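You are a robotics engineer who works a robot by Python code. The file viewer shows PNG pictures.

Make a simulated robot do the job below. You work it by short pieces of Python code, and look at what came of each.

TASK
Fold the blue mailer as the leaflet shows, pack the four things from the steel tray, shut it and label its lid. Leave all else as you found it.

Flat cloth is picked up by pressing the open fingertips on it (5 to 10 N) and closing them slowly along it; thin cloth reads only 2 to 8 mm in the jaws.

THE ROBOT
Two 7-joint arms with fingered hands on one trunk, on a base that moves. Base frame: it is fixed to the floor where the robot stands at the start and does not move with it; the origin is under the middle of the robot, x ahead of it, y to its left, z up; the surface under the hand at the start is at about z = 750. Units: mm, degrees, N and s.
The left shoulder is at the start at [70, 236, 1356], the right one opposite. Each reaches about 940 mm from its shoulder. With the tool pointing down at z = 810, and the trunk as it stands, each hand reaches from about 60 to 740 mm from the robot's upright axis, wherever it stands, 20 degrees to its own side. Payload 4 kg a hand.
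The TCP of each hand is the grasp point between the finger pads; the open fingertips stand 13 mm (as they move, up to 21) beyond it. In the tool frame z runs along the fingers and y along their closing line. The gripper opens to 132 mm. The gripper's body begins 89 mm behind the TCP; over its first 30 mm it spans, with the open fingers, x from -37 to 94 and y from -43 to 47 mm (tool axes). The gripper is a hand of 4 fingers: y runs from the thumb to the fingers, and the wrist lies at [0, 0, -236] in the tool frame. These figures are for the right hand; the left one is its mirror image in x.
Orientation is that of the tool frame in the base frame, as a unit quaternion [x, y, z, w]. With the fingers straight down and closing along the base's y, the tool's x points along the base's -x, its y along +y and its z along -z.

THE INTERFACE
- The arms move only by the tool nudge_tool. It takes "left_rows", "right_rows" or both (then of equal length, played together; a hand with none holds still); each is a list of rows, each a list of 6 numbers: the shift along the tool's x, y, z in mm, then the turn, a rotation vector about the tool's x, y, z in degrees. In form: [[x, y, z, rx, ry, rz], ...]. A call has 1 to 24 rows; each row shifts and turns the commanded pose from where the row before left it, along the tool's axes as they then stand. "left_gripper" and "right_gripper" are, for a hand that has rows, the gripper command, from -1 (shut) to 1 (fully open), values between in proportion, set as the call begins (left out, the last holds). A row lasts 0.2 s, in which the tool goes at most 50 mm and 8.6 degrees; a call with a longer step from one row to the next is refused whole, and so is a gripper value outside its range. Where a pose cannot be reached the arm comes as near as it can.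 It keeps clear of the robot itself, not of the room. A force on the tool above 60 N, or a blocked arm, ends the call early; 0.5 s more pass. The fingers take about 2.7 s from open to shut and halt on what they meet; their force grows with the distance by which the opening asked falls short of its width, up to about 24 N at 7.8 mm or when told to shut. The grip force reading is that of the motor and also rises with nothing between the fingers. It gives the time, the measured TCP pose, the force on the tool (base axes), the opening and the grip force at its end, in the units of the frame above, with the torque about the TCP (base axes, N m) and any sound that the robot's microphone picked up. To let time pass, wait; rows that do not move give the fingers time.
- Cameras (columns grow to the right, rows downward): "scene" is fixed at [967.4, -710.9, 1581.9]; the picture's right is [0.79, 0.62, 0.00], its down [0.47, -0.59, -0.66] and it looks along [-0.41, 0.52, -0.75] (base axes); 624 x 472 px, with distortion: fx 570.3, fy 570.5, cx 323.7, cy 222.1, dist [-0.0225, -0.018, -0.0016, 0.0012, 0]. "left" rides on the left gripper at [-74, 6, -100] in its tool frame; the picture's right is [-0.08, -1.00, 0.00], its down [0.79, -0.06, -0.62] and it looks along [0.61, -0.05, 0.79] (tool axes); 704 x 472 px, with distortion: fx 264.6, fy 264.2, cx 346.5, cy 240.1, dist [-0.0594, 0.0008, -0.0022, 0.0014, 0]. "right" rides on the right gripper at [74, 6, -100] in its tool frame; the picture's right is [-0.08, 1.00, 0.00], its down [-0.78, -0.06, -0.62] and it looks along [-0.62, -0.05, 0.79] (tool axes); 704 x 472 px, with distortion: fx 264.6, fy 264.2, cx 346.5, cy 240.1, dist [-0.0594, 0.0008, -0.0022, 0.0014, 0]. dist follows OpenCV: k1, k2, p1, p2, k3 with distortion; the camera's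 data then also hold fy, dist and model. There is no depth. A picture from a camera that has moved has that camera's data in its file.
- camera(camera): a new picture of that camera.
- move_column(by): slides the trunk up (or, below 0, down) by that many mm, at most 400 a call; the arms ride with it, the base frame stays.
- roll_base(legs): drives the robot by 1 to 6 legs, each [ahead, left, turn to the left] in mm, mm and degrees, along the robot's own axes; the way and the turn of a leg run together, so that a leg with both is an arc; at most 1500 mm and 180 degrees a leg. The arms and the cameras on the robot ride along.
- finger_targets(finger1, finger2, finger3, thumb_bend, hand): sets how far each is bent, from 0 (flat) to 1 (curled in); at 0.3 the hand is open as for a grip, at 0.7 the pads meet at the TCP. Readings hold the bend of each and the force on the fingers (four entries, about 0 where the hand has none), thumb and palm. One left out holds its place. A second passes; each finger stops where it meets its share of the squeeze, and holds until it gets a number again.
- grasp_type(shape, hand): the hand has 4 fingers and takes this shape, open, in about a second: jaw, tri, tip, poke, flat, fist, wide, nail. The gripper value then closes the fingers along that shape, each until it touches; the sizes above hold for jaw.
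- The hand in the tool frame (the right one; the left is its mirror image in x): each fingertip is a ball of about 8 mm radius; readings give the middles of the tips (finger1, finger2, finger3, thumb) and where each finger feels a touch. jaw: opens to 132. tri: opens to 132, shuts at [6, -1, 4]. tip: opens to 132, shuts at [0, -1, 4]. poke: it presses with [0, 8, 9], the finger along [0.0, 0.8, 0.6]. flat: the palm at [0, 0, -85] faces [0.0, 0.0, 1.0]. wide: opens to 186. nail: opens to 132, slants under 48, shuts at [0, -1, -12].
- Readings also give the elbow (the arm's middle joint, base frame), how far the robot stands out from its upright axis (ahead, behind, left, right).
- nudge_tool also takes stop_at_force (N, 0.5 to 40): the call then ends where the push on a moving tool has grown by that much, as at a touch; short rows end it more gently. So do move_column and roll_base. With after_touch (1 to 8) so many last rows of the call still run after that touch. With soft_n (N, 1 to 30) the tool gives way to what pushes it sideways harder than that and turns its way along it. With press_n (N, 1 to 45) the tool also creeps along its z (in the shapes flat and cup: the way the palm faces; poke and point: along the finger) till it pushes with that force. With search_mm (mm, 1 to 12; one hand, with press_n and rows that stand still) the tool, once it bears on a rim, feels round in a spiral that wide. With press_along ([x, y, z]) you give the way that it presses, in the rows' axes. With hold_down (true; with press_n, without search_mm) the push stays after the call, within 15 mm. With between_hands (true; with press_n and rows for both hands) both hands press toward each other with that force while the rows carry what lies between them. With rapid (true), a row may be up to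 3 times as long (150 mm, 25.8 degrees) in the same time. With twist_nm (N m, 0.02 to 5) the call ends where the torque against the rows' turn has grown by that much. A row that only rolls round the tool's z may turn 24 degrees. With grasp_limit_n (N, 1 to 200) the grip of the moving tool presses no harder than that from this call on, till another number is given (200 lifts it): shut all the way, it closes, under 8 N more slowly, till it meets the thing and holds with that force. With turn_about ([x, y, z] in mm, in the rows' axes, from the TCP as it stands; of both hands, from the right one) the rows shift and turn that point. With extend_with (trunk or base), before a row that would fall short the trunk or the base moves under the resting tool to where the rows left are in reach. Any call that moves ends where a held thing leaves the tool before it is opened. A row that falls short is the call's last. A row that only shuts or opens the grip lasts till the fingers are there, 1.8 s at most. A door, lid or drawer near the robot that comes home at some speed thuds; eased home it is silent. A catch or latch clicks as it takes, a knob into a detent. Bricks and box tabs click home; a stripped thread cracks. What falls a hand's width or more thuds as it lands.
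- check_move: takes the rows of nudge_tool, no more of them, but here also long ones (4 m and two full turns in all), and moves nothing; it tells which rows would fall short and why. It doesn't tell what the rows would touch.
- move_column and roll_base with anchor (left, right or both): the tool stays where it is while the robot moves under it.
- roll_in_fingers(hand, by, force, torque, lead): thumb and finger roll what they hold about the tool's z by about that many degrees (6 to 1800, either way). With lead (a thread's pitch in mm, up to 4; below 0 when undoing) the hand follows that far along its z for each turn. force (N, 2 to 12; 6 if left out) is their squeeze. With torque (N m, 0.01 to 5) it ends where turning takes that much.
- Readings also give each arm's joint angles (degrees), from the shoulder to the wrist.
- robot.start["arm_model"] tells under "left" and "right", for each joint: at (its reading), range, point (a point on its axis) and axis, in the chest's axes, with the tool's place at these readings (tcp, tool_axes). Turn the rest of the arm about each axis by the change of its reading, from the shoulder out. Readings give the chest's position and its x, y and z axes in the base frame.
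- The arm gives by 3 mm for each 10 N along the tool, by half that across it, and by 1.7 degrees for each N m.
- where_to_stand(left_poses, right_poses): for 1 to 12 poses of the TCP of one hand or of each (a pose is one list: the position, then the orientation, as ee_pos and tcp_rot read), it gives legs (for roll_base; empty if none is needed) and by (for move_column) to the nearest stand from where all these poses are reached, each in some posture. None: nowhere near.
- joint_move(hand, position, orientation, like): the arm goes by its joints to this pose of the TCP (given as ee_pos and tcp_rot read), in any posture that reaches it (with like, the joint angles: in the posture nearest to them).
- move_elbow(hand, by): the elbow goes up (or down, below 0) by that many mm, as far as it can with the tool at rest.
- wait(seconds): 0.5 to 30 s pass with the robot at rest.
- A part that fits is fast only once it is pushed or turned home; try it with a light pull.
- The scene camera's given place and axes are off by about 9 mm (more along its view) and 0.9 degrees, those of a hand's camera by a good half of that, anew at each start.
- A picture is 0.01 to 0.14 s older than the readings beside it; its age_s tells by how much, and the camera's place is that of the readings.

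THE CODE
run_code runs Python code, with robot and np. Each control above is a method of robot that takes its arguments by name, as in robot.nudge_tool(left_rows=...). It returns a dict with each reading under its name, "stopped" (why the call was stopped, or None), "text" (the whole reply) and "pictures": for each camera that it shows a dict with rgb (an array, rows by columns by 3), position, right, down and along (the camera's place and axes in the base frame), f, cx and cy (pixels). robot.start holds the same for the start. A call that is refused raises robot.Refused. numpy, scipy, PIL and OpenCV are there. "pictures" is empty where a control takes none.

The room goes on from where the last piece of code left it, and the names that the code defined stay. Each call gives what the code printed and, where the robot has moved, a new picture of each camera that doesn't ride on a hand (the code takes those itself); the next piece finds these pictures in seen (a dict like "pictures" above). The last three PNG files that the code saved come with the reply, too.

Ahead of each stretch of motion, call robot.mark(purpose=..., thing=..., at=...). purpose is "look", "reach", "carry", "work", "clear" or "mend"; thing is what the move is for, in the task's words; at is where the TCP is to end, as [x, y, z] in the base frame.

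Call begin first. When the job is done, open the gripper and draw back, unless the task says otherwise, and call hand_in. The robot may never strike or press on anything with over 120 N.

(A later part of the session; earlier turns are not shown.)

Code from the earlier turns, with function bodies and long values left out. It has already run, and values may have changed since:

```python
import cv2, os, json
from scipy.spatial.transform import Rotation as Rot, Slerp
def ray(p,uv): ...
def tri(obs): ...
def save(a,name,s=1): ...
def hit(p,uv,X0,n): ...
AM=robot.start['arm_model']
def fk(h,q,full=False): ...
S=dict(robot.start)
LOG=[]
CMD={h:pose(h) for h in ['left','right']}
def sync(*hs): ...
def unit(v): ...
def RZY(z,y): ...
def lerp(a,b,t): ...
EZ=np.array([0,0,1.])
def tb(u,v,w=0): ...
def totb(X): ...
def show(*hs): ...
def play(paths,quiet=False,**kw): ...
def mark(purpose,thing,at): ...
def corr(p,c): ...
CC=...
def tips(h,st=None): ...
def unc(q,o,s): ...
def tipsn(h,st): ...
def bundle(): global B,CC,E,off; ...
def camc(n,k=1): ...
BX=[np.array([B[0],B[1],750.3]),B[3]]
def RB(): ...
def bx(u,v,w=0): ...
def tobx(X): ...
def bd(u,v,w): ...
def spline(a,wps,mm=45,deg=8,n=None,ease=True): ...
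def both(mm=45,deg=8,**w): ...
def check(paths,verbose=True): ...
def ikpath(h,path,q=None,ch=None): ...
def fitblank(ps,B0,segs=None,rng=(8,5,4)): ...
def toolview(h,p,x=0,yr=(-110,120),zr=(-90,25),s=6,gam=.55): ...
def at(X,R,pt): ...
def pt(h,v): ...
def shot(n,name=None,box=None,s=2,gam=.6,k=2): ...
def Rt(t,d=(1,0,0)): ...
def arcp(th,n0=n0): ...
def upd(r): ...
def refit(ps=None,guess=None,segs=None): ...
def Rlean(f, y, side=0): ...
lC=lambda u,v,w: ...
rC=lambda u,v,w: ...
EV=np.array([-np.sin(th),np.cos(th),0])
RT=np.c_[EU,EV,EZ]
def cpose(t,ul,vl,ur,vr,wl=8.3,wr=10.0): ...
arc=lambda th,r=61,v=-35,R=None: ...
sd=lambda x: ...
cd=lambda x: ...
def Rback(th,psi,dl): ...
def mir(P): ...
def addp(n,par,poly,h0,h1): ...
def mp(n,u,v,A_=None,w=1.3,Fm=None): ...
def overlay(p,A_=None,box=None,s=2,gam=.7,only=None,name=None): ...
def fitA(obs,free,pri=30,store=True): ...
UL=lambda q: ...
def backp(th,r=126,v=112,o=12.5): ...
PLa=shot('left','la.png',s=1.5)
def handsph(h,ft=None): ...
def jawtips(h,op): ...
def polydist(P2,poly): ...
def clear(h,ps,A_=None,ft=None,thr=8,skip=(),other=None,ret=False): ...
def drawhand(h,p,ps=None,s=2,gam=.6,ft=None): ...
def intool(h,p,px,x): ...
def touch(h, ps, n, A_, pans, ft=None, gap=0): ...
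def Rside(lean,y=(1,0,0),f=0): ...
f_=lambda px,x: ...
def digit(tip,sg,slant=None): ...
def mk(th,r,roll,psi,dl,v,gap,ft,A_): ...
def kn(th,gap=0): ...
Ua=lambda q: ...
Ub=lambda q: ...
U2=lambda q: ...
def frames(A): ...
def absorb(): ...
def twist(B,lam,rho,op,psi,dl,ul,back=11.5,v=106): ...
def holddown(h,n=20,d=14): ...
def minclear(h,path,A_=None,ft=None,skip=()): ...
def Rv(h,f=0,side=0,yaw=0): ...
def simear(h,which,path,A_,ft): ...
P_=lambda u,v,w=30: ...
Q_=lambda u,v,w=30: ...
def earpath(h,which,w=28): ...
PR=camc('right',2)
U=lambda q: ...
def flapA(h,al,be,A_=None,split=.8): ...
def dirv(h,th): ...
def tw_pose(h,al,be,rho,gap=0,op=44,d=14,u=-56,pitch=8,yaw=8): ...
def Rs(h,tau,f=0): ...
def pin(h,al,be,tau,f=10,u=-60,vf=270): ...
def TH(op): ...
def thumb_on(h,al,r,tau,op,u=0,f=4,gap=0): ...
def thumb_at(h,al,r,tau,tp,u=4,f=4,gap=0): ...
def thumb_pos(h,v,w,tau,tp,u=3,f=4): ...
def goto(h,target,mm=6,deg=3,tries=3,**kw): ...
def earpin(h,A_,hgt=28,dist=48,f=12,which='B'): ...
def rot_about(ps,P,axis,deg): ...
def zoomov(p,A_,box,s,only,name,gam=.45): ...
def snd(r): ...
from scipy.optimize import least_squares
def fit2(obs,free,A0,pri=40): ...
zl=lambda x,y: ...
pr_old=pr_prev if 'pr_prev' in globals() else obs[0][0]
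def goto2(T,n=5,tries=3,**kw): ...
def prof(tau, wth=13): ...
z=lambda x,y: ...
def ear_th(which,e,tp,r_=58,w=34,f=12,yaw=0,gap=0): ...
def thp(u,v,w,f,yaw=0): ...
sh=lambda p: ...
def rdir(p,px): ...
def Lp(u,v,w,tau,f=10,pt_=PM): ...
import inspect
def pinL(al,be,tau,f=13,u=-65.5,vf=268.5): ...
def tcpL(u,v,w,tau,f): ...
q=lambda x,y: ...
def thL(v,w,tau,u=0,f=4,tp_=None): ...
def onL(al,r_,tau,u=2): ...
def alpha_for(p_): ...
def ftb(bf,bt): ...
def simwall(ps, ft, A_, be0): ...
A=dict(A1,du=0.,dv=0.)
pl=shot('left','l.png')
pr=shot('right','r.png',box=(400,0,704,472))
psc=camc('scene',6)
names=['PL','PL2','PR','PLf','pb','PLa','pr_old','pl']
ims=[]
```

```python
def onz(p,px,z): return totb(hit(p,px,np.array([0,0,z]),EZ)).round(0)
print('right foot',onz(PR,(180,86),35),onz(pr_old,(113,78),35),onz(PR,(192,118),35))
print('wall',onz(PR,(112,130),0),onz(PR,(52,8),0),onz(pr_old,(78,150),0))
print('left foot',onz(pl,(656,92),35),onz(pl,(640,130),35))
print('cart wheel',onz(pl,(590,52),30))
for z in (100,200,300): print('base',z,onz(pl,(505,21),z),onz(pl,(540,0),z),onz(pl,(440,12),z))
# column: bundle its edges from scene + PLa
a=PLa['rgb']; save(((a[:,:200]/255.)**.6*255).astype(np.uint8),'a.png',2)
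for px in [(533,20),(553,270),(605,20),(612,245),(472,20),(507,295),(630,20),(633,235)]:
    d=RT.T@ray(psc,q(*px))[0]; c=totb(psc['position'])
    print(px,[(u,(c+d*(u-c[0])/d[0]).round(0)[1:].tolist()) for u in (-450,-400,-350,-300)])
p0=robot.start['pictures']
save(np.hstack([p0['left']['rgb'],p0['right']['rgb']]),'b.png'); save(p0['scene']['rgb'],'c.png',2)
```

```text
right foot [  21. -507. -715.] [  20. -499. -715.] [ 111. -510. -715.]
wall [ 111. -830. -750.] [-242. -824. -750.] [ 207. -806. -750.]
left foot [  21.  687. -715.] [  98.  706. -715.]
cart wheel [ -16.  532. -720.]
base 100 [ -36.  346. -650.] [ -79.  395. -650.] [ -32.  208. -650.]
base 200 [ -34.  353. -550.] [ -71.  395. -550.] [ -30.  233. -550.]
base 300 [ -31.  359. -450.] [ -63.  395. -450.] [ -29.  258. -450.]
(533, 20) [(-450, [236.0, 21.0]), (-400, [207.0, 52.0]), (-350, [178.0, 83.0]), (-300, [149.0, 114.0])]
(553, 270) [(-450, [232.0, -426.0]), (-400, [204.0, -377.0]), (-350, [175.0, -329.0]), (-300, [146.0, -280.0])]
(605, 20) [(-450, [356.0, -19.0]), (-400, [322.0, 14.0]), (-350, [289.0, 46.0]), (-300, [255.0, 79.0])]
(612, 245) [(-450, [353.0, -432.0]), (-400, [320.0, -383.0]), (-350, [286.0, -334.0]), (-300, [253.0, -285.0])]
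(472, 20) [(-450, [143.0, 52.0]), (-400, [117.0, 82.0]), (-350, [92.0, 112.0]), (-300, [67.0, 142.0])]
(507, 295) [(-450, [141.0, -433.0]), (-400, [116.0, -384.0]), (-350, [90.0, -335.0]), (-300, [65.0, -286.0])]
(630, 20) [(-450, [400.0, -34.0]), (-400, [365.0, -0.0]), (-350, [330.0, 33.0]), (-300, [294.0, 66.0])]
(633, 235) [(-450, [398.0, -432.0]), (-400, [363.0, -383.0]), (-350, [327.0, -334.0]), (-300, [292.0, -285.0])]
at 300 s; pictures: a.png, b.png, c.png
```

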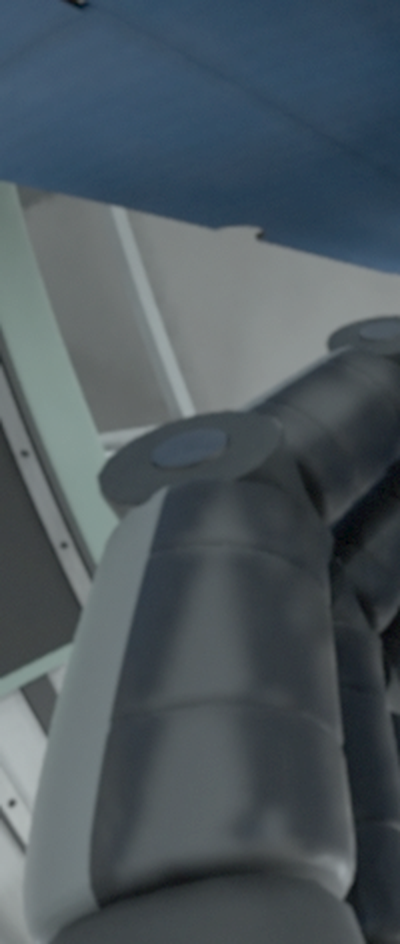

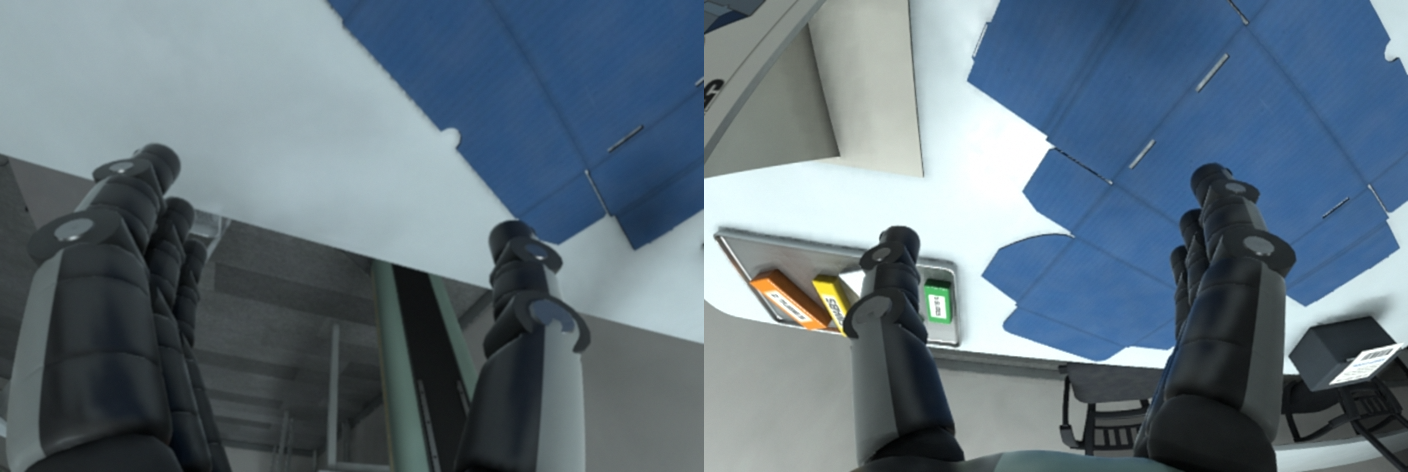

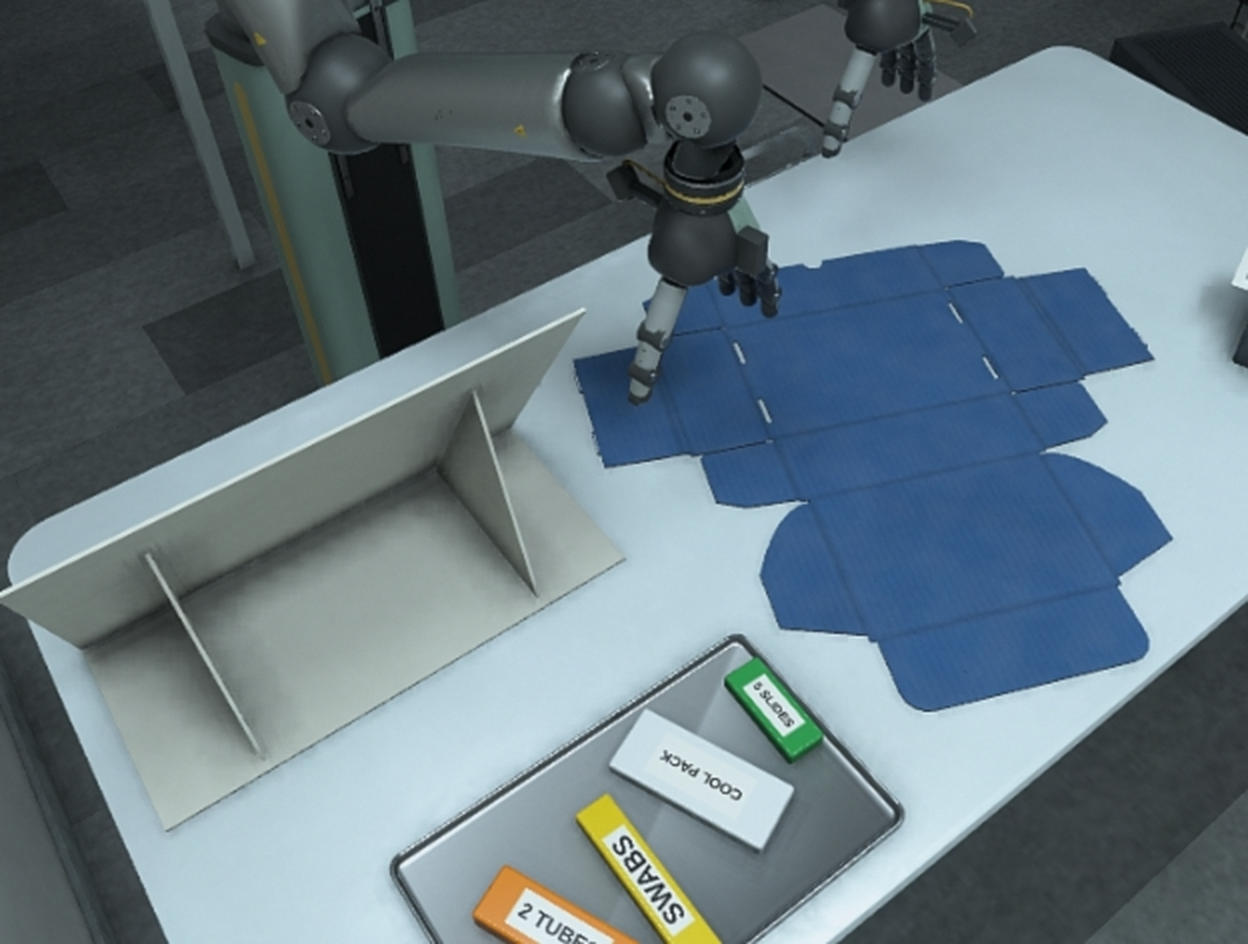

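```python
print(p0['right'].keys()); 
pr0=corr(dict(p0['right'],**{k:pr[k] for k in ('dist','fy') if k not in p0['right']}),CC['right'])
save(((pr0['rgb'][215:360,0:275]/255.)**.8*255).astype(np.uint8),'a.png',5)
z5=lambda x,y:(180+(x+.5)/5-.5,300+(y+.5)/5-.5)
TOP={'green':[(912,195),(993,140),(1160,342),(1076,393)],'white':[(716,270),(1087,468),(1001,622),(621,411)],'yellow':[(540,540),(617,483),(905,858)],'orange':[(283,785),(364,660),(697,852)]}
for n,c in TOP.items():
    for w in (20,35):
        X=np.array([totb(hit(psc,z5(*p_),tb(0,0,w),EZ)) for p_ in c]); print(n,w,X[:,:2].round(0).tolist(),np.linalg.norm(np.diff(X,axis=0),axis=1).round(1))
for w in (0,15): print('tray',w,[totb(hit(psc,z5(*p_),tb(0,0,w),EZ))[:2].round(0).tolist() for p_ in [(940,80),(1368,530),(68,672)]])
F=[totb(hit(psc,q(*p_),tb(0,0,2),EZ)) for p_ in [(512,430),(625,558),(168,828),(85,650)]]; print('foot',np.round(F))
for p_,a_,b_ in [((583,312),F[0],F[1]),((0,595),F[3],F[2])]:
    n_=np.cross(RT@(b_-a_),EZ); print('top',totb(hit(psc,q(*p_),tb(*a_),unit(n_))).round(0))
```

```text
dict_keys(['position', 'right', 'down', 'along', 'f', 'cx', 'cy', 'fy', 'dist', 'model', 'age_s', 'rgb'])
green 20 [[502.0, -195.0], [502.0, -162.0], [587.0, -167.0], [584.0, -198.0]] [33.4 84.8 31.7]
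green 35 [[509.0, -201.0], [509.0, -168.0], [592.0, -173.0], [589.0, -204.0]] [32.8 83.2 31.1]
white 20 [[486.0, -261.0], [604.0, -211.0], [625.0, -262.0], [507.0, -312.0]] [127.9  54.4 127.8]
white 35 [[493.0, -265.0], [609.0, -217.0], [629.0, -266.0], [513.0, -315.0]] [125.5  53.4 125.4]
yellow 20 [[526.0, -354.0], [525.0, -326.0], [659.0, -325.0]] [ 28.2 134.4]
yellow 35 [[532.0, -357.0], [531.0, -329.0], [663.0, -328.0]] [ 27.6 131.9]
orange 20 [[542.0, -451.0], [526.0, -414.0], [624.0, -369.0]] [ 40.2 108.6]
orange 35 [[547.0, -452.0], [531.0, -416.0], [628.0, -372.0]] [ 39.4 106.6]
tray 0 [[466.0, -153.0], [664.0, -150.0], [470.0, -483.0]]
tray 15 [[473.0, -159.0], [667.0, -156.0], [476.0, -483.0]]
foot [[ 163. -183.    2.]
 [ 351. -184.    2.]
 [ 347. -601.    2.]
 [ 158. -600.    2.]]
top [ 308. -184.  261.]
top [ 299. -601.  257.]
at 300 s; pictures: a.png
```

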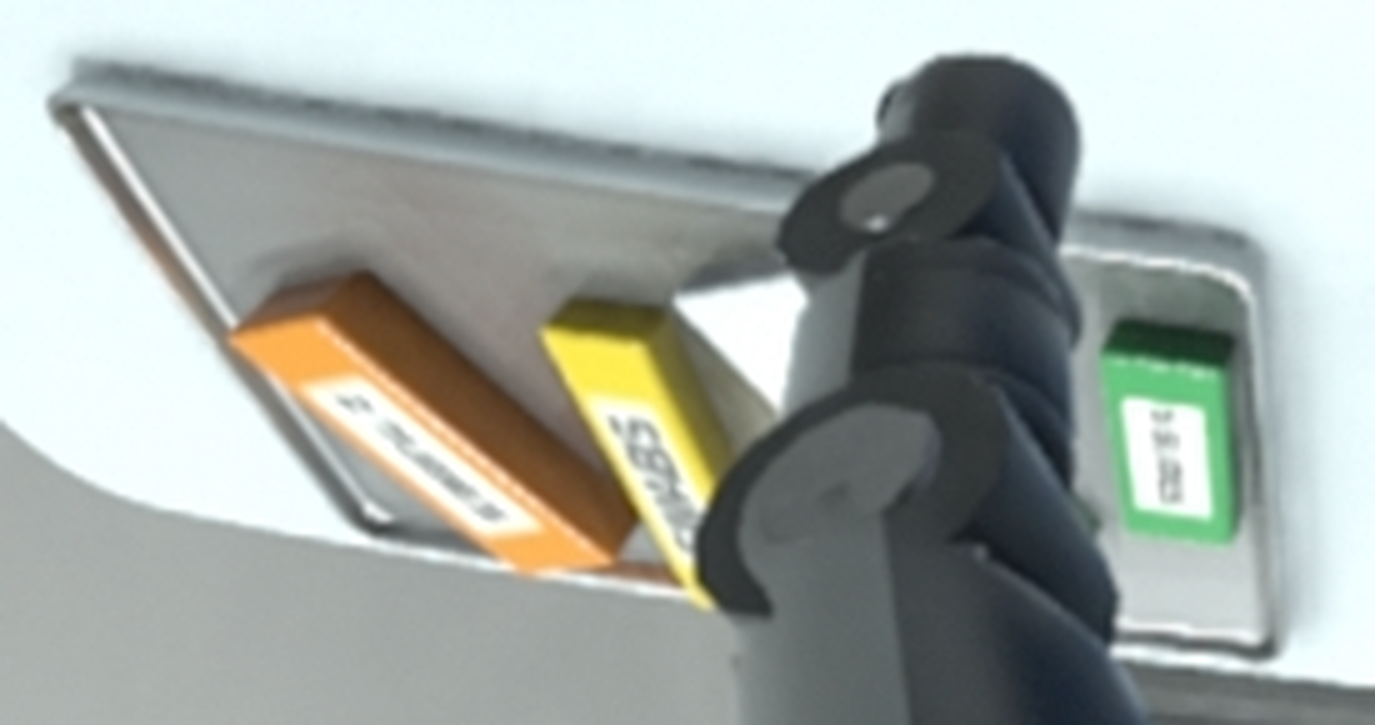

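```python
r5=lambda x,y:((x+.5)/5-.5,215+(y+.5)/5-.5)
M={'orange':[((283,785),(232,340)),((364,660),(322,315))],'yellow':[((540,540),(541,330)),((617,483),(648,337))],'green':[((912,195),(1103,352)),((993,140),(1225,365)),((1160,342),(1232,541)),((1076,393),(1125,538))],'white':[((621,411),(675,297))],
 'tray':[((68,672),(45,100)),((1368,530),(1283,655)),((940,80),(1258,250))]}
for n,c in M.items():
    for a_,b_ in c:
        X,res=tri([(psc,z5(*a_)),(pr0,r5(*b_))]); print(n,totb(X).round(1),res.round(1))
for n,pts,w in [('orange',[(232,340),(322,315),(612,563),(525,577)],38),('yellow',[(541,330),(648,337),(700,608)],22)]:
    X=np.array([totb(hit(pr0,r5(*p_),tb(0,0,w),EZ)) for p_ in pts]); print(n,X[:,:2].round(0).tolist(),np.linalg.norm(np.diff(X,axis=0),axis=1).round(1))
for n,t_,b_ in [('orange',(322,315),(368,270)),('yellow',(648,337),(667,305)),('green',(1225,365),(1232,330))]:
    Xb=hit(pr0,r5(*b_),tb(0,0,1.5),EZ); d=Xb-pr0['position']; d[2]=0
    print(n,totb(Xb).round(0),totb(hit(pr0,r5(*t_),Xb,unit(d))).round(1))
```

```text
orange [ 544.2 -450.7   25.1] [0.5 0.5]
orange [ 527.1 -414.3   23.9] [0.1 0.1]
yellow [ 525.5 -353.5   18.5] [0.1 0.1]
yellow [ 524.  -324.4   16.4] [0.6 0.6]
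green [ 501.7 -194.4   18. ] [0.2 0.2]
green [ 501.3 -161.5   17.7] [0.6 0.6]
green [ 586.  -165.7   16.8] [0.4 0.4]
green [ 584.8 -197.9   20.5] [0.6 0.6]
white [ 505.7 -310.5   16.2] [0.2 0.2]
tray [ 474.7 -483.    10.1] [0.6 0.6]
tray [ 665.6 -155.     9.8] [1. 1.]
tray [ 468.4 -155.     5.3] [0.1 0.1]
orange [[526.0, -429.0], [508.0, -393.0], [609.0, -352.0], [626.0, -386.0]] [ 39.8 109.6  38.4]
yellow [[521.0, -349.0], [517.0, -318.0], [660.0, -350.0]] [ 31.5 146.7]
orange [ 533. -421.    2.] [ 533.  -420.6   19.6]
yellow [ 528. -329.    2.] [ 528.9 -327.6   12.9]
green [ 505. -165.    2.] [ 505.9 -163.5   13.7]
at 300 s; pictures: none, as the robot has not moved
```

```python
def lab(pts,w): return totb(hit(psc,z5(*pts),tb(0,0,w),EZ)).round(1)
print('yellow label',[lab(p_,17) for p_ in [(603,603),(660,563),(838,800),(780,843)]])
print('orange label',[lab(p_,24) for p_ in [(361,803),(416,717),(635,850)]],[totb(hit(pr0,r5(*p_),tb(0,0,24),EZ)).round(0) for p_ in [(232,340),(322,315),(612,563),(525,577)]])
print('post',onz(psc,q(247,266),0))
def Rz(a): return Rot.from_euler('z',a,degrees=True).as_matrix()
def Rtab(yaw,f=0,side=0):
    # tool down, y to the left of direction yaw (table axes); z leans along yaw by f and to its left by side
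    M_=RT@Rz(yaw); return RZY(M_@np.array([np.tan(np.radians(f)),np.tan(np.radians(side)),-1]),M_@np.array([0,1,0]))
def stand(u,v,hd,dz=0): return (tb(u,v,603+dz),RT@Rz(hd))
def swivel(pts):
    s_,e_,w_=pts[1],pts[3],pts[5]; n=unit(w_-s_); d=unit(-EZ+n*n[2]); o=np.cross(d,n); e=e_-s_
    return np.degrees(np.arctan2(e@o,e@d))
def iksw(h,ps_,ch,sw,q0):
    c,C=ch; lim=np.array(AM[h]['range']); pt_=C.T@(ps_[0]-c); Rt_=C.T@ps_[1]
    def f(q_):
        T,Rc,pts,axs=fk(h,q_,True); return np.r_[(T-pt_)/5,np.degrees(Rot.from_matrix(Rc@Rt_.T).as_rotvec()),(swivel(pts)-sw)*.1]
    s_=least_squares(f,np.clip(q0,lim[:,0]+.1,lim[:,1]-.1),bounds=(lim[:,0],lim[:,1]),max_nfev=60)
    pts=fk(h,s_.x,True)[2]; return s_.x,np.linalg.norm(s_.fun[:6]),pts@C.T+c,swivel(pts)
BD=np.array([[163,0],[308,261]],float)
def boardd(X):
    t=totb(X); d=BD[1]-BD[0]; k=np.clip(((t[:,[0,2]]-BD[0])@d)/(d@d),0,1); e=t[:,[0,2]]-BD[0]-k[:,None]*d
    return np.hypot(np.linalg.norm(e,axis=1),np.maximum(t[:,1]+184,0))
def armpts(pts): return np.concatenate([np.linspace(pts[1],pts[3],12),np.linspace(pts[3],pts[5],12)])
print('now',[round(swivel(fk(hh,S[hh+'_joint angles'],True)[2])) for hh in ('left','right')])
print([(round(l['clock']),round(swivel(fk('right',l['right_joint angles'],True)[2]))) for l in LOG[::4] if 'right_joint angles' in l])
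for st in [(-90,-10,45,0),(-90,-10,45,60),(-80,-20,30,0),(-70,-30,15,0)]:
    ch=stand(*st); print(st)
    for nm,(u,v,yaw,f) in {'orange':(590,-408,25,8),'white':(554,-260,23,5),'green':(543,-180,-3,5)}.items():
        out=[]
        for sw in (-20,-45,-70,20,45,70):
            q_,e,pts,s_=iksw('right',(tb(u,v,16),Rtab(yaw,f)),ch,sw,np.array([40,40,-60,60,-30,-30,0.]))
            out.append(f"sw{s_:.0f} e{e:.1f} c{boardd(armpts(pts)).min()-60:.0f}")
        print('  ',nm,out)
```

```text
yellow label [array([ 551.3, -349.3,   17. ]), array([ 551.4, -329.1,   17. ]), array([ 635.6, -329.3,   17. ]), array([ 635.3, -349.1,   17. ])]
orange label [array([ 560.3, -436.2,   24. ]), array([ 549.4, -411.3,   24. ]), array([ 615.1, -383.1,   24. ])] [array([ 546., -452.,   24.]), array([ 527., -414.,   24.]), array([ 635., -370.,   24.]), array([ 653., -407.,   24.])]
post [-1189.   -90.  -750.]
now [-112, 104]
[(8, -2), (19, 1), (30, 7), (37, 5), (46, -5), (60, 17), (68, 54), (75, 54), (82, 61), (91, 98), (102, 98), (110, 78), (116, 78), (127, 77), (134, 77), (146, 77), (154, 77), (167, 102), (178, 118), (188, 106), (193, 117), (198, 106), (204, 107), (209, 107), (216, 107), (223, 102), (229, 103), (234, 102), (240, 105), (246, 108), (251, 107), (262, 104), (273, 104), (283, 104), (292, 104), (300, 104)]
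(-90, -10, 45, 0)
   orange ['sw-15 e0.1 c-21', 'sw-15 e0.3 c-21', 'sw-15 e0.6 c-20', 'sw20 e0.0 c-9', 'sw45 e0.0 c16', 'sw70 e0.0 c41']
   white ['sw-9 e0.2 c-44', 'sw-9 e0.6 c-43', 'sw-10 e1.0 c-41', 'sw20 e0.0 c-41', 'sw45 e0.0 c-19', 'sw70 e0.0 c18']
   green ['sw-18 e0.1 c11', 'sw-21 e0.9 c17', 'sw-23 e1.6 c23', 'sw20 e0.0 c-50', 'sw45 e0.0 c-25', 'sw70 e0.0 c19']
(-90, -10, 45, 60)
   orange ['sw-20 e0.0 c41', 'sw-20 e0.3 c42', 'sw-20 e0.6 c43', 'sw20 e0.0 c37', 'sw45 e0.0 c56', 'sw70 e0.0 c76']
   white ['sw-19 e0.0 c0', 'sw-19 e0.3 c1', 'sw-20 e0.7 c1', 'sw20 e0.0 c-9', 'sw45 e0.0 c13', 'sw70 e0.0 c44']
   green ['sw-20 e0.0 c22', 'sw-43 e0.0 c62', 'sw-44 e0.6 c64', 'sw20 e0.0 c-20', 'sw45 e0.0 c6', 'sw70 e0.0 c43']
(-80, -20, 30, 0)
   orange ['sw-17 e0.0 c-24', 'sw-17 e0.3 c-23', 'sw-18 e0.6 c-23', 'sw20 e0.0 c-15', 'sw45 e0.0 c10', 'sw70 e0.0 c37']
   white ['sw-12 e0.1 c-50', 'sw-13 e0.6 c-50', 'sw-13 e1.0 c-50', 'sw20 e0.0 c-41', 'sw45 e0.0 c-16', 'sw70 e0.0 c23']
   green ['sw-20 e0.0 c-15', 'sw-34 e0.4 c13', 'sw-37 e1.2 c18', 'sw20 e0.0 c-46', 'sw45 e0.0 c-18', 'sw70 e0.0 c27']
(-70, -30, 15, 0)
   orange ['sw-20 e0.0 c-15', 'sw-22 e0.3 c-12', 'sw-23 e0.7 c-11', 'sw20 e0.0 c-11', 'sw45 e0.0 c14', 'sw70 e0.0 c40']
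   white ['sw-19 e0.0 c-36', 'sw-20 e0.5 c-36', 'sw-21 e0.9 c-36', 'sw20 e0.0 c-33', 'sw45 e0.0 c-8', 'sw70 e0.0 c29']
   green ['sw-20 e0.0 c-35', 'sw-45 e0.0 c9', 'sw-56 e0.5 c27', 'sw20 e0.0 c-36', 'sw45 e0.0 c-9', 'sw70 e0.0 c32']
at 300 s; pictures: none, as the robot has not moved
```

```python
np.set_printoptions(linewidth=200,suppress=True,precision=1)
for st in [(-90,-10,45,0),(-100,-10,40,0)]:
    ch=stand(*st); print(st)
    for nm,(u,v,w,yaw,f) in {'orange':(590,-411,16,22,8),'yellow':(593,-339,16,0,8),'white':(554,-260,16,23,5),'green':(543,-180,16,-3,5),'over':(570,-300,110,20,8),'gap':(400,-20,120,35,5),'box':(215,245,120,45,4),'boxlow':(215,245,18,45,4)}.items():
        out=[]
        for sw in (75,90,105):
            q_,e,pts,s_=iksw('right',(tb(u,v,w),Rtab(yaw,f)),ch,sw,np.array([60,40,-100,80,-50,-30,50.]))
            out.append(f"sw{s_:.0f} e{e:.1f} c{boardd(armpts(pts)).min()-60:.0f} {q_.round(0)}")
        print('  ',nm,*out,sep=' | ')
```

```text
(-90, -10, 45, 0)
   | orange | sw75 e0.0 c46 [-21.  48.  46.  47. -66. -33. -54.] | sw90 e0.0 c64 [-26.  54.  35.  49. -64. -21. -44.] | sw105 e0.0 c82 [-31.  60.  24.  52. -58.  -9. -34.]
   | yellow | sw75 e0.0 c37 [-22.  47.  36.  63. -66. -36. -14.] | sw90 e0.0 c63 [-27.  54.  26.  65. -61. -25.  -5.] | sw105 e0.0 c89 [-32.  62.  16.  67. -55. -15.   5.]
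   | white | sw75 e0.0 c28 [-23.  46.  30.  76. -72. -37. -21.] | sw90 e0.0 c57 [-28.  54.  20.  78. -65. -27. -13.] | sw105 e0.0 c86 [-32.  63.  10.  80. -57. -18.  -4.]
   | green | sw75 e0.0 c30 [-17.  47.  16.  83. -72. -41.  21.] | sw90 e0.0 c64 [-18.  57.   5.  85. -65. -32.  29.] | sw105 e0.0 c96 [-16.  67. -10.  87. -57. -23.  37.]
   | over | sw75 e0.0 c78 [ 148.  130. -135.   84.  -83.  -32.  -11.] | sw90 e0.0 c109 [ 137.  123. -138.   87.  -74.  -22.   -6.] | sw105 e0.0 c138 [ 123.  115. -139.   89.  -63.  -13.    1.]
   | gap | sw88 e0.3 c92 [  4.  65. -25. 123. -84. -35.  46.] | sw90 e0.0 c96 [  7.  66. -28. 123. -83. -35.  47.] | sw105 e0.0 c118 [ 35.  75. -65. 124. -69. -30.  50.]
   | box | sw91 e0.3 c236 [ 66.  18. -94. 105. -84. -29.  86.] | sw92 e0.0 c238 [ 66.  18. -94. 105. -84. -29.  86.] | sw105 e0.0 c275 [  77.   16. -108.  107.  -73.  -22.   90.]
   | boxlow | sw75 e0.0 c152 [ 46.  18. -83.  89. -77. -44.  63.] | sw90 e0.0 c199 [ 57.  17. -99.  91. -69. -35.  70.] | sw105 e0.0 c244 [  67.   13. -114.   93.  -61.  -27.   78.]
(-100, -10, 40, 0)
   | orange | sw75 e0.0 c47 [ -9.  51.  34.  44. -65. -34. -54.] | sw90 e0.0 c64 [-12.  57.  21.  45. -63. -22. -44.] | sw105 e0.0 c81 [-14.  63.   7.  48. -59.  -9. -34.]
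   | yellow | sw75 e0.0 c39 [-11.  50.  24.  60. -65. -36. -14.] | sw90 e0.0 c64 [-13.  58.  11.  61. -61. -25.  -4.] | sw105 e0.0 c88 [-13.  65.  -3.  63. -55. -15.   6.]
   | white | sw75 e0.0 c30 [-12.  49.  17.  72. -71. -37. -20.] | sw90 e0.0 c57 [-13.  58.   5.  74. -65. -26. -12.] | sw105 e0.0 c86 [-12.  67. -10.  76. -57. -17.  -3.]
   | green | sw75 e0.0 c32 [ -4.  50.   3.  79. -72. -41.  21.] | sw90 e0.0 c65 [ -2.  59. -13.  81. -66. -31.  29.] | sw105 e0.0 c95 [  8.  68. -34.  82. -58. -22.  38.]
   | over | sw114 e1.9 c150 [ 123.  103. -147.   89.  -56.   -8.    7.] | sw117 e1.1 c156 [ 120.  101. -147.   89.  -54.   -6.    9.] | sw119 e0.5 c159 [ 118.   99. -147.   89.  -53.   -5.   10.]
   | gap | sw88 e0.2 c91 [ 22.  62. -42. 118. -84. -34.  45.] | sw90 e0.0 c96 [ 26.  64. -46. 118. -82. -33.  46.] | sw105 e0.0 c118 [ 55.  69. -83. 120. -69. -27.  50.]
   | box | sw90 e0.3 c222 [ 66.  14. -93. 100. -84. -28.  80.] | sw91 e0.0 c224 [ 66.  14. -94. 100. -84. -28.  80.] | sw105 e0.0 c267 [  77.   12. -107.  102.  -73.  -20.   85.]
   | boxlow | sw75 e0.0 c140 [ 48.  13. -84.  84. -76. -43.  58.] | sw90 e0.0 c186 [ 58.  12. -99.  86. -69. -34.  65.] | sw105 e0.0 c232 [  68.    9. -113.   88.  -61.  -25.   73.]
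at 300 s; pictures: none, as the robot has not moved
```

```python
for st,bxy in [((-65,-10,25,0),(260,250,25)),((-60,-30,15,0),(270,240,20)),((-60,-10,20,40),(260,250,25))]:
    ch=stand(*st); print(st)
    for sw in (85,100):
      q_=np.array([60,40,-100,80,-50,-30,50.])
      for nm,(u,v,w,yaw,f) in {'boxlow':(bxy[0]+15,bxy[1]-30,18,bxy[2],4),'box':(bxy[0],bxy[1]-30,115,bxy[2],4),'gap':(400,-20,115,22,5),'over':(540,-250,80,20,8),'green':(543,-180,16,-3,8),'white':(554,-260,16,23,8),'yellow':(593,-339,16,0,10),'orange':(590,-411,16,22,10)}.items():
        q_,e,pts,s_=iksw('right',(tb(u,v,w),Rtab(yaw,f)),ch,sw,q_)
        print('  ',nm,f"sw{s_:.0f} e{e:.1f} c{boardd(armpts(pts)).min()-60:.0f} {q_.round(0)}")
```

```text
(-65, -10, 25, 0)
   boxlow sw85 e0.0 c138 [ 55.   1. -96.  74. -72. -35.  70.]
   box sw90 e0.1 c194 [ 66.   1. -95.  89. -84. -28.  89.]
   gap sw88 e0.1 c95 [ 52.  46. -76. 112. -84. -33.  64.]
   over sw85 e0.0 c78 [ 11.  60. -21.  90. -73. -30.   7.]
   green sw85 e0.0 c55 [ 25.  52. -43.  82. -65. -36.  32.]
   white sw85 e0.0 c46 [ 12.  55. -25.  77. -63. -30.  -9.]
   yellow sw85 e0.0 c52 [ 11.  55. -18.  66. -60. -30.   0.]
   orange sw85 e0.0 c50 [  8.  55.  -6.  55. -62. -24. -37.]
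   boxlow sw100 e0.0 c183 [  64.   -2. -109.   76.  -65.  -25.   78.]
   box sw100 e0.0 c225 [  73.   -1. -104.   91.  -77.  -21.   92.]
   gap sw100 e0.0 c112 [ 66.  46. -94. 113. -74. -28.  67.]
   over sw100 e0.0 c108 [ 25.  69. -46.  92. -63. -22.  14.]
   green sw100 e0.0 c86 [ 39.  57. -67.  83. -58. -28.  41.]
   white sw100 e0.0 c76 [ 24.  63. -48.  79. -56. -21.   0.]
   yellow sw100 e0.0 c79 [ 20.  62. -39.  68. -55. -20.  10.]
   orange sw100 e0.0 c71 [ 13.  62. -25.  57. -57. -13. -27.]
(-60, -30, 15, 0)
   boxlow sw85 e0.0 c126 [ 55. -12. -96.  60. -71. -34.  64.]
   box sw88 e0.1 c171 [ 65. -12. -95.  76. -84. -28.  82.]
   gap sw87 e0.0 c92 [ 60.  30. -83. 102. -84. -31.  61.]
   over sw85 e0.0 c82 [ 38.  52. -50.  84. -73. -30.  10.]
   green sw85 e0.0 c57 [ 43.  40. -63.  74. -65. -35.  34.]
   white sw85 e0.0 c49 [ 35.  47. -50.  71. -63. -30.  -6.]
   yellow sw85 e0.0 c55 [ 34.  48. -43.  61. -60. -30.   3.]
   orange sw85 e0.0 c51 [ 30.  49. -32.  51. -61. -24. -33.]
   boxlow sw100 e0.0 c162 [  62.  -15. -109.   62.  -66.  -22.   72.]
   box sw100 e0.0 c207 [  72.  -13. -104.   78.  -77.  -19.   87.]
   gap sw100 e0.0 c110 [ 71.  30. -98. 104. -74. -25.  65.]
   over sw100 e0.0 c110 [ 54.  56. -76.  86. -64. -21.  17.]
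   green sw100 e0.0 c85 [ 54.  42. -84.  75. -59. -26.  43.]
   white sw100 e0.0 c77 [ 47.  51. -73.  73. -57. -20.   3.]
   yellow sw100 e0.0 c79 [ 44.  51. -65.  63. -55. -20.  13.]
   orange sw100 e0.0 c71 [ 38.  54. -53.  54. -57. -13. -23.]
(-60, -10, 20, 40)
   boxlow sw85 e0.0 c153 [ 52.  -6. -99.  63. -65. -35.  59.]
   box sw85 e0.0 c189 [ 60.  -5. -95.  80. -81. -33.  78.]
   gap sw85 e0.0 c95 [ 50.  38. -77. 103. -80. -37.  55.]
   over sw85 e0.0 c89 [ 22.  55. -36.  83. -67. -31.   2.]
   green sw85 e0.0 c65 [ 32.  45. -54.  72. -58. -36.  26.]
   white sw85 e0.0 c59 [ 23.  49. -38.  68. -57. -29. -14.]
   yellow sw85 e0.0 c66 [ 23.  49. -32.  56. -54. -29.  -6.]
   orange sw85 e0.0 c66 [ 21.  49. -19.  43. -57. -24. -45.]
   boxlow sw100 e0.0 c191 [  59.   -9. -112.   64.  -61.  -24.   69.]
   box sw100 e0.0 c237 [  69.   -7. -107.   82.  -72.  -22.   84.]
   gap sw100 e0.0 c115 [ 65.  39. -98. 105. -69. -29.  61.]
   over sw100 e0.0 c114 [ 37.  61. -62.  85. -59. -22.  10.]
   green sw100 e0.0 c90 [ 44.  48. -76.  74. -53. -27.  36.]
   white sw100 e0.0 c83 [ 34.  54. -61.  70. -52. -20.  -4.]
   yellow sw100 e0.0 c89 [ 32.  54. -53.  58. -51. -19.   5.]
   orange sw100 e0.0 c82 [ 27.  53. -39.  45. -54. -13. -34.]
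at 300 s; pictures: none, as the robot has not moved
```

```python
h='left'
ft=np.array(S['left_fingertips']); pm=(ft[1]+ft[3])/2; print(tobx(pt(h,pm)),pm)
BX0=[BX[0].copy(),BX[1]]; print(totb(BX[0]),BX[1])
L1=at(bx(1,125.2,21.5),Rs('left',10,4),pm)
# wanted box pose
Onew=tb(260,245,0); dyaw=(25-14.45)-BX[1]
def movebox(ps_,t):
    Rm=Rz(dyaw*t); O=BX0[0]+(Onew-BX0[0])*t; return (O+Rm@(ps_[0]-BX0[0]),Rm@ps_[1])
pathL=[at(bx(1,125.2,12+9.5*min(1,i/3)),lerp(CMD[h],L1,i/7)[1],pm) for i in range(1,8)]
ts=(1-np.cos(np.linspace(0,np.pi,13)[1:]))/2
pathL+=[movebox(L1,t) for t in ts]
sync('right'); a=CMD['right']
up=[(a[0]+bd(0,-5*min(1,i/2),0)+[0,0,z_],a[1]) for i,z_ in zip(range(1,8),[8,22,42,62,82,100,112])]
RT1=(tb(105,75,130),Rtab(0,6))
pathR=up+[lerp(up[-1],RT1,t) for t in ts]
print(tobx(CMD[h][0]+CMD[h][1]@pm))
print(check({'left':pathL,'right':pathR},False)[:200])
Afin=dict(A,oL=90,sL=90,iL=90,eFL=90,eBL=90,F=88,B=88)
for p_ in up: print(clear('right',p_,Afin,thr=8),end=' | ')
```

```text
[  0.6 125.2  18.4] [-0.2 -8.   2.2]
[ 58.2 240.1   0.2] -12.708117385457031
[  1.1 124.1   8.9]
every row is in reach
left fingertips at the last pose, as now bent (base frame): [[547.0, 279.0, 770.0], [569.0, 283.0, 771.0], [592.0, 287.0, 772.0], [565.0, 303.0, 773.0]]
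right fingertips at the l
table:thtip+6 base:f1tip+6 oR:thP+8 sR:thP+8 |  |  |  |  |  |  |
at 300 s; pictures: scene
```

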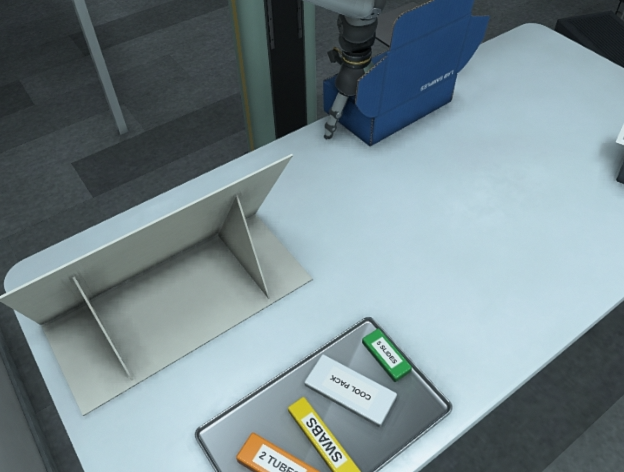

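```python
mark('carry','the mailer, to a place near the steel tray',pathL[-1][0])
r=play({'left':pathL,'right':pathR}); snd(r)
show('left','right'); print(totb(tips('left')))
BX[0]=Onew.copy(); BX[1]=25-14.45; A=dict(Afin,F=87)
ps=camc('scene',3); overlay(ps,A,box=(330,0,624,260),s=4,name='s.png')
pr=camc('right',2); overlay(pr,A,name='r.png'); pl=shot('left','l.png')
```

```text
>> ["left joints allow a turn about the tool's z of: [270.0, -250.0]", "right joints allow a turn about the tool's z of: [90.0, -260.0]", 'stops so far: 3, the hardest at 62 N']
[]
left tb [210.9 351.5  25.5] dcmd [-0.4 -0.6  0.5] 0.5 F [0.2 0.1 0.1] w 10.5 ff [5.7, 7.4, 5.8, 0.0, 18.7, 0.0] q [  70.   29. -112.   88.  -47.  -19.   79.]
right tb [104.3  71.9 124.8] dcmd [-0.7 -3.1 -5.2] 1.8 F [ 0.5 -0.2  0.3] w 131.7 ff [0.1, 0.0, 0.0, 0.0, 0.0, 0.1] q [  81.   36. -113.  119.  -69.  -26.   81.]
stopped None t 304.8
[[191.  339.9  20.1]
 [212.4 349.6  21. ]
 [233.  358.5  22.3]
 [203.5 368.4  21.2]]
at 305 s; pictures: scene, s.png, r.png, l.png
```

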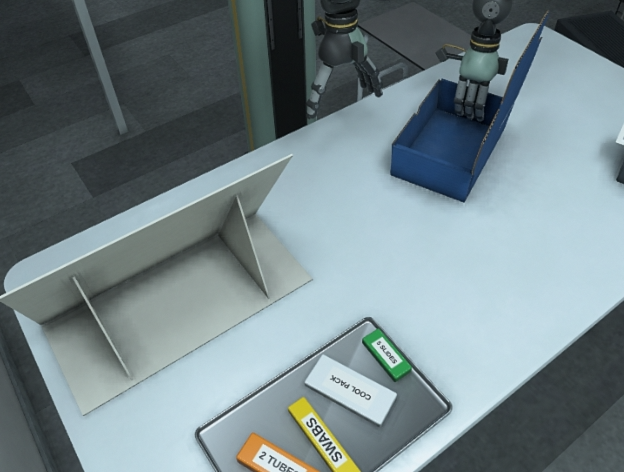

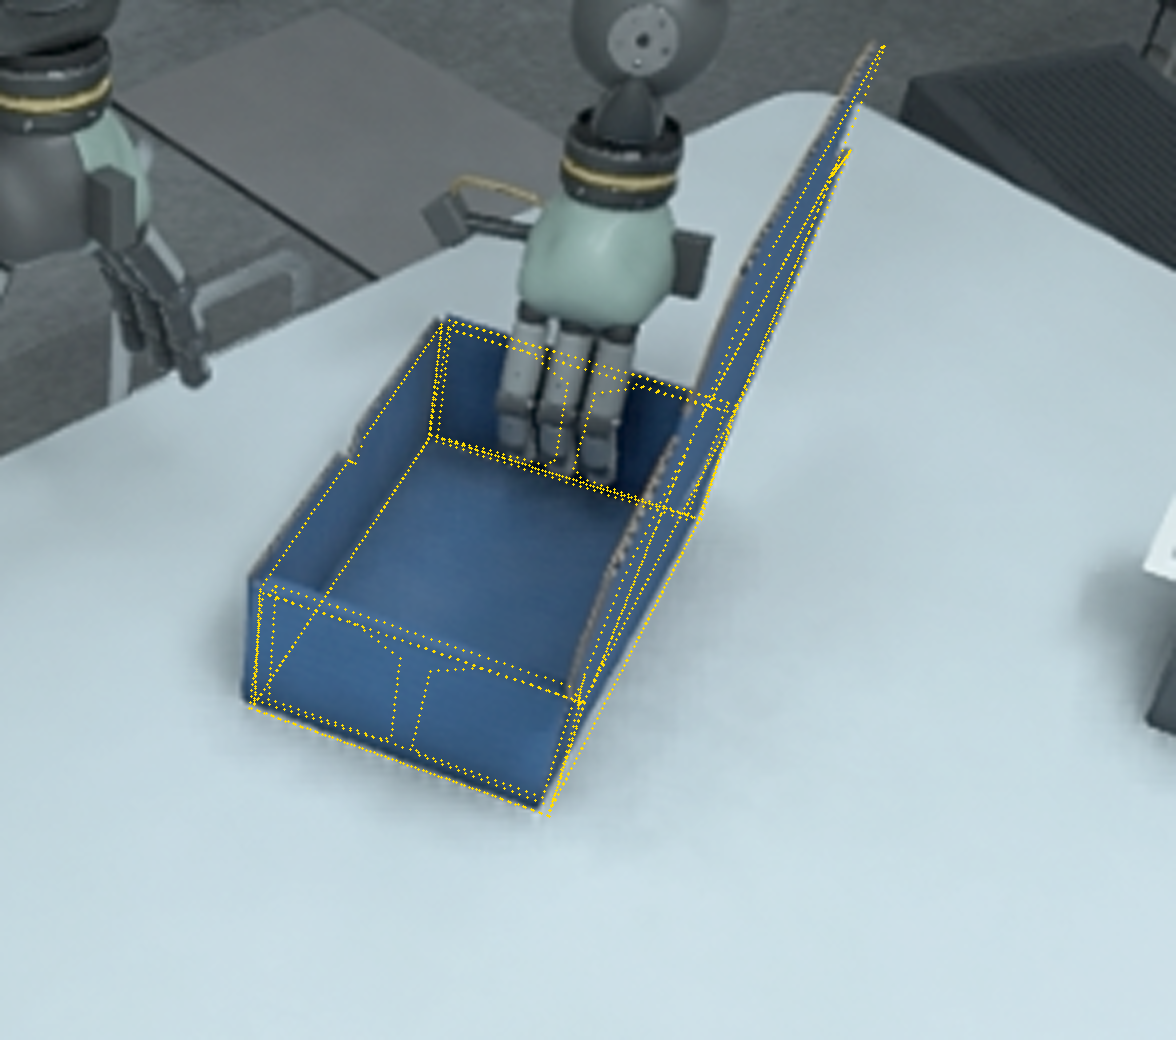

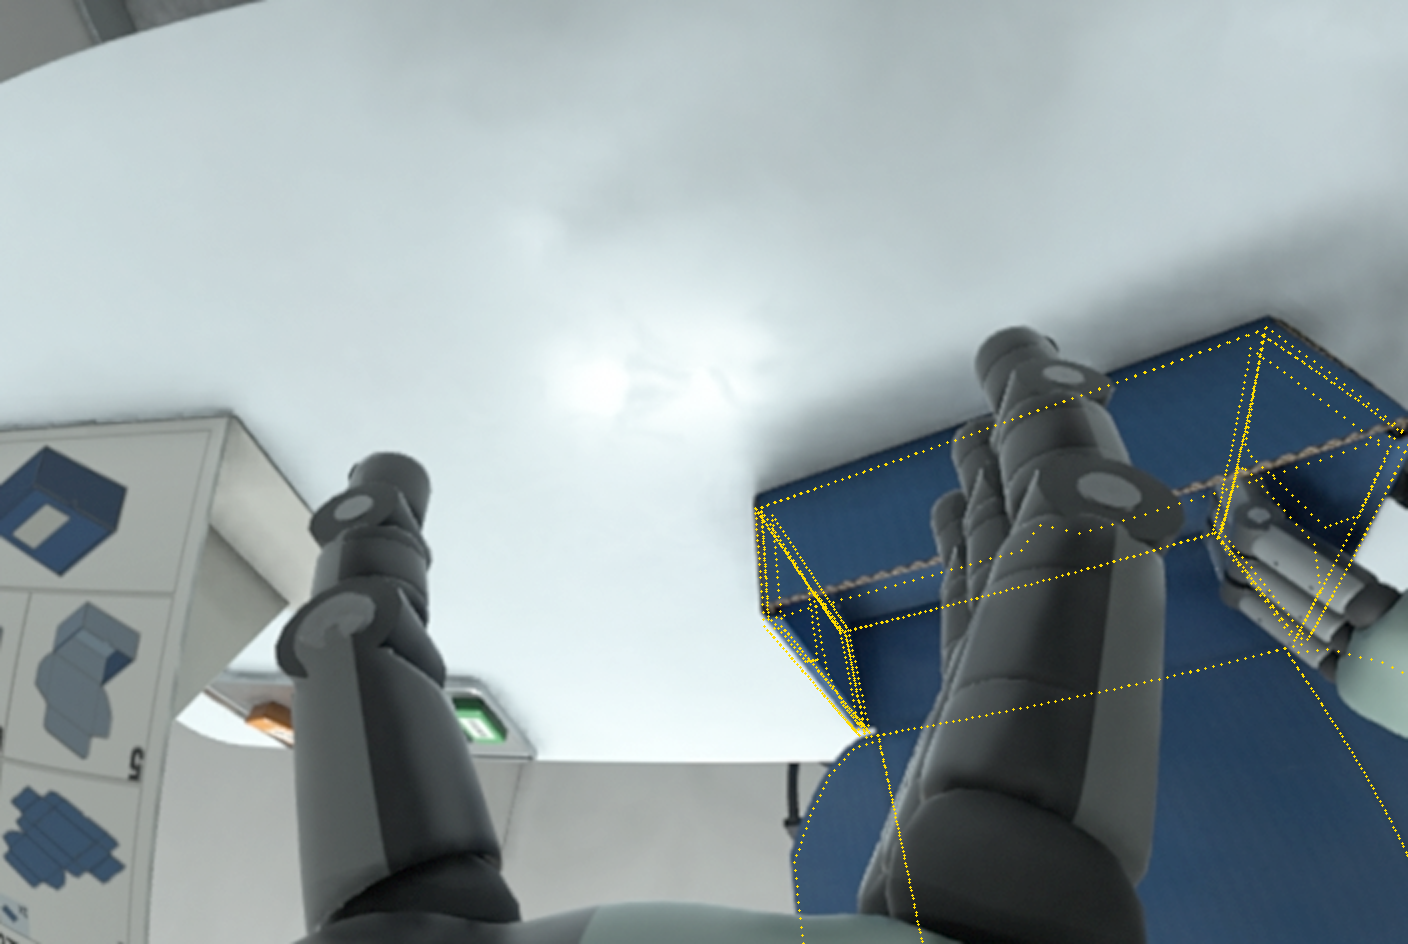

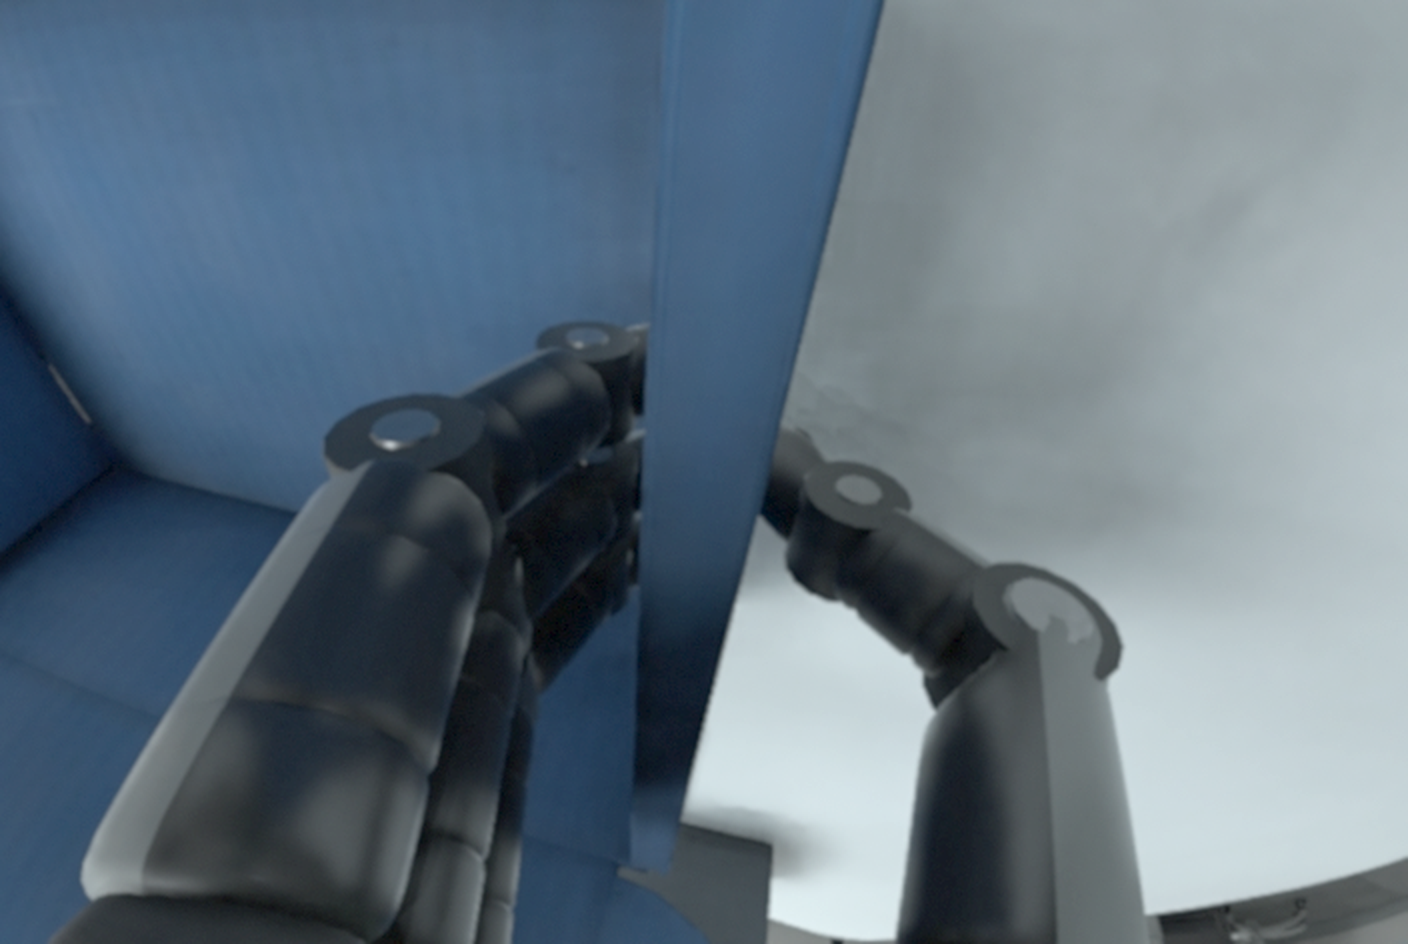

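```python
sync(); h='left'; a=CMD[h]
pm0=a[0]
W=[(a[0]+[0,0,1.0]+bd(0,1.5,0),a[1]),(a[0]+[0,0,2.0]+bd(0,3,0),a[1]),(a[0]+[0,0,4]+bd(0,5,0),a[1]),(a[0]+[0,0,10]+bd(0,7,0),a[1])]
W2=spline(W[-1],[(a[0]+[0,0,50]+bd(-3,10,0),a[1]),(a[0]+[0,0,88]+bd(-15,22,0),Rs('left',12,4)),(tb(55,545,135),Rtab(0,6,-12)@np.diag([1,1,1]))],mm=32,deg=6)
# left hand: y points to the right, so build the park pose from its own frame
def RtabL(yaw,f=0,tau=0):
    M_=RT@Rz(yaw); z=np.array([0,-sd(tau),-cd(tau)])*cd(f)+np.array([sd(f),0,0]); return RZY(M_@z,M_@np.array([0,-cd(tau),sd(tau)]))
W2=spline(W[-1],[(a[0]+[0,0,50]+bd(-3,10,0),a[1]),(a[0]+[0,0,88]+bd(-15,22,0),Rs('left',12,4)),(tb(55,545,135),RtabL(0,6,15))],mm=32,deg=6)
path=W+W2
for p_ in path: print(clear(h,p_,A,ft=jawtips(h,40),thr=6),end=' | ')
print(check({h:path},False)[:60],len(path))
mark('clear','the mailer',path[-1][0])
r=play({h:path},left_gripper=52/66-1)
if r['stopped'] and 'left the tool' in r['stopped']:
    print('resume',tobx(CMD[h][0]))
    r=play({h:spline(CMD[h],[(a[0]+[0,0,50]+bd(-3,10,0),a[1]),(a[0]+[0,0,88]+bd(-15,22,0),Rs('left',12,4)),(tb(55,545,135),RtabL(0,6,15))],mm=32,deg=6)},left_gripper=52/66-1)
show(); print(S['left_bend'],S['stands out'])
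ps=camc('scene',3); overlay(ps,A,box=(330,0,624,260),s=4,name='s.png')
```

```text
|  |  |  |  |  |  |  |  |  |  |  |  |  |  |  |  | every row is in reach
left fingertips at the last pose, as n 17
>> ["left joints allow a turn about the tool's z of: [210.0, -130.0]", 'stops so far: 3, the hardest at 62 N']
left tb [ 52.5 543.7 136.8] dcmd [-2.5 -1.3  1.8] 0.5 F [-0.   0.2  0.1] w 52.4 ff [0.0, 0.0, 0.0, 0.1, 0.1, 0.1] q [  79.   82. -114.  126.  -46.  -13.   36.]
right tb [103.2  73.1 124.4] dcmd [-1.1  1.3 -0.4] 0.2 F [-0.1 -0.3  0.1] w 131.7 ff [0.0, 0.0, 0.0, 0.0, 0.0, 0.1] q [  81.   36. -113.  119.  -69.  -26.   81.]
stopped None t 308.9
[0.54, 0.54, 0.54, 0.54] [459.0, 288.0, 650.0, 491.0]
at 309 s; pictures: scene, s.png
```

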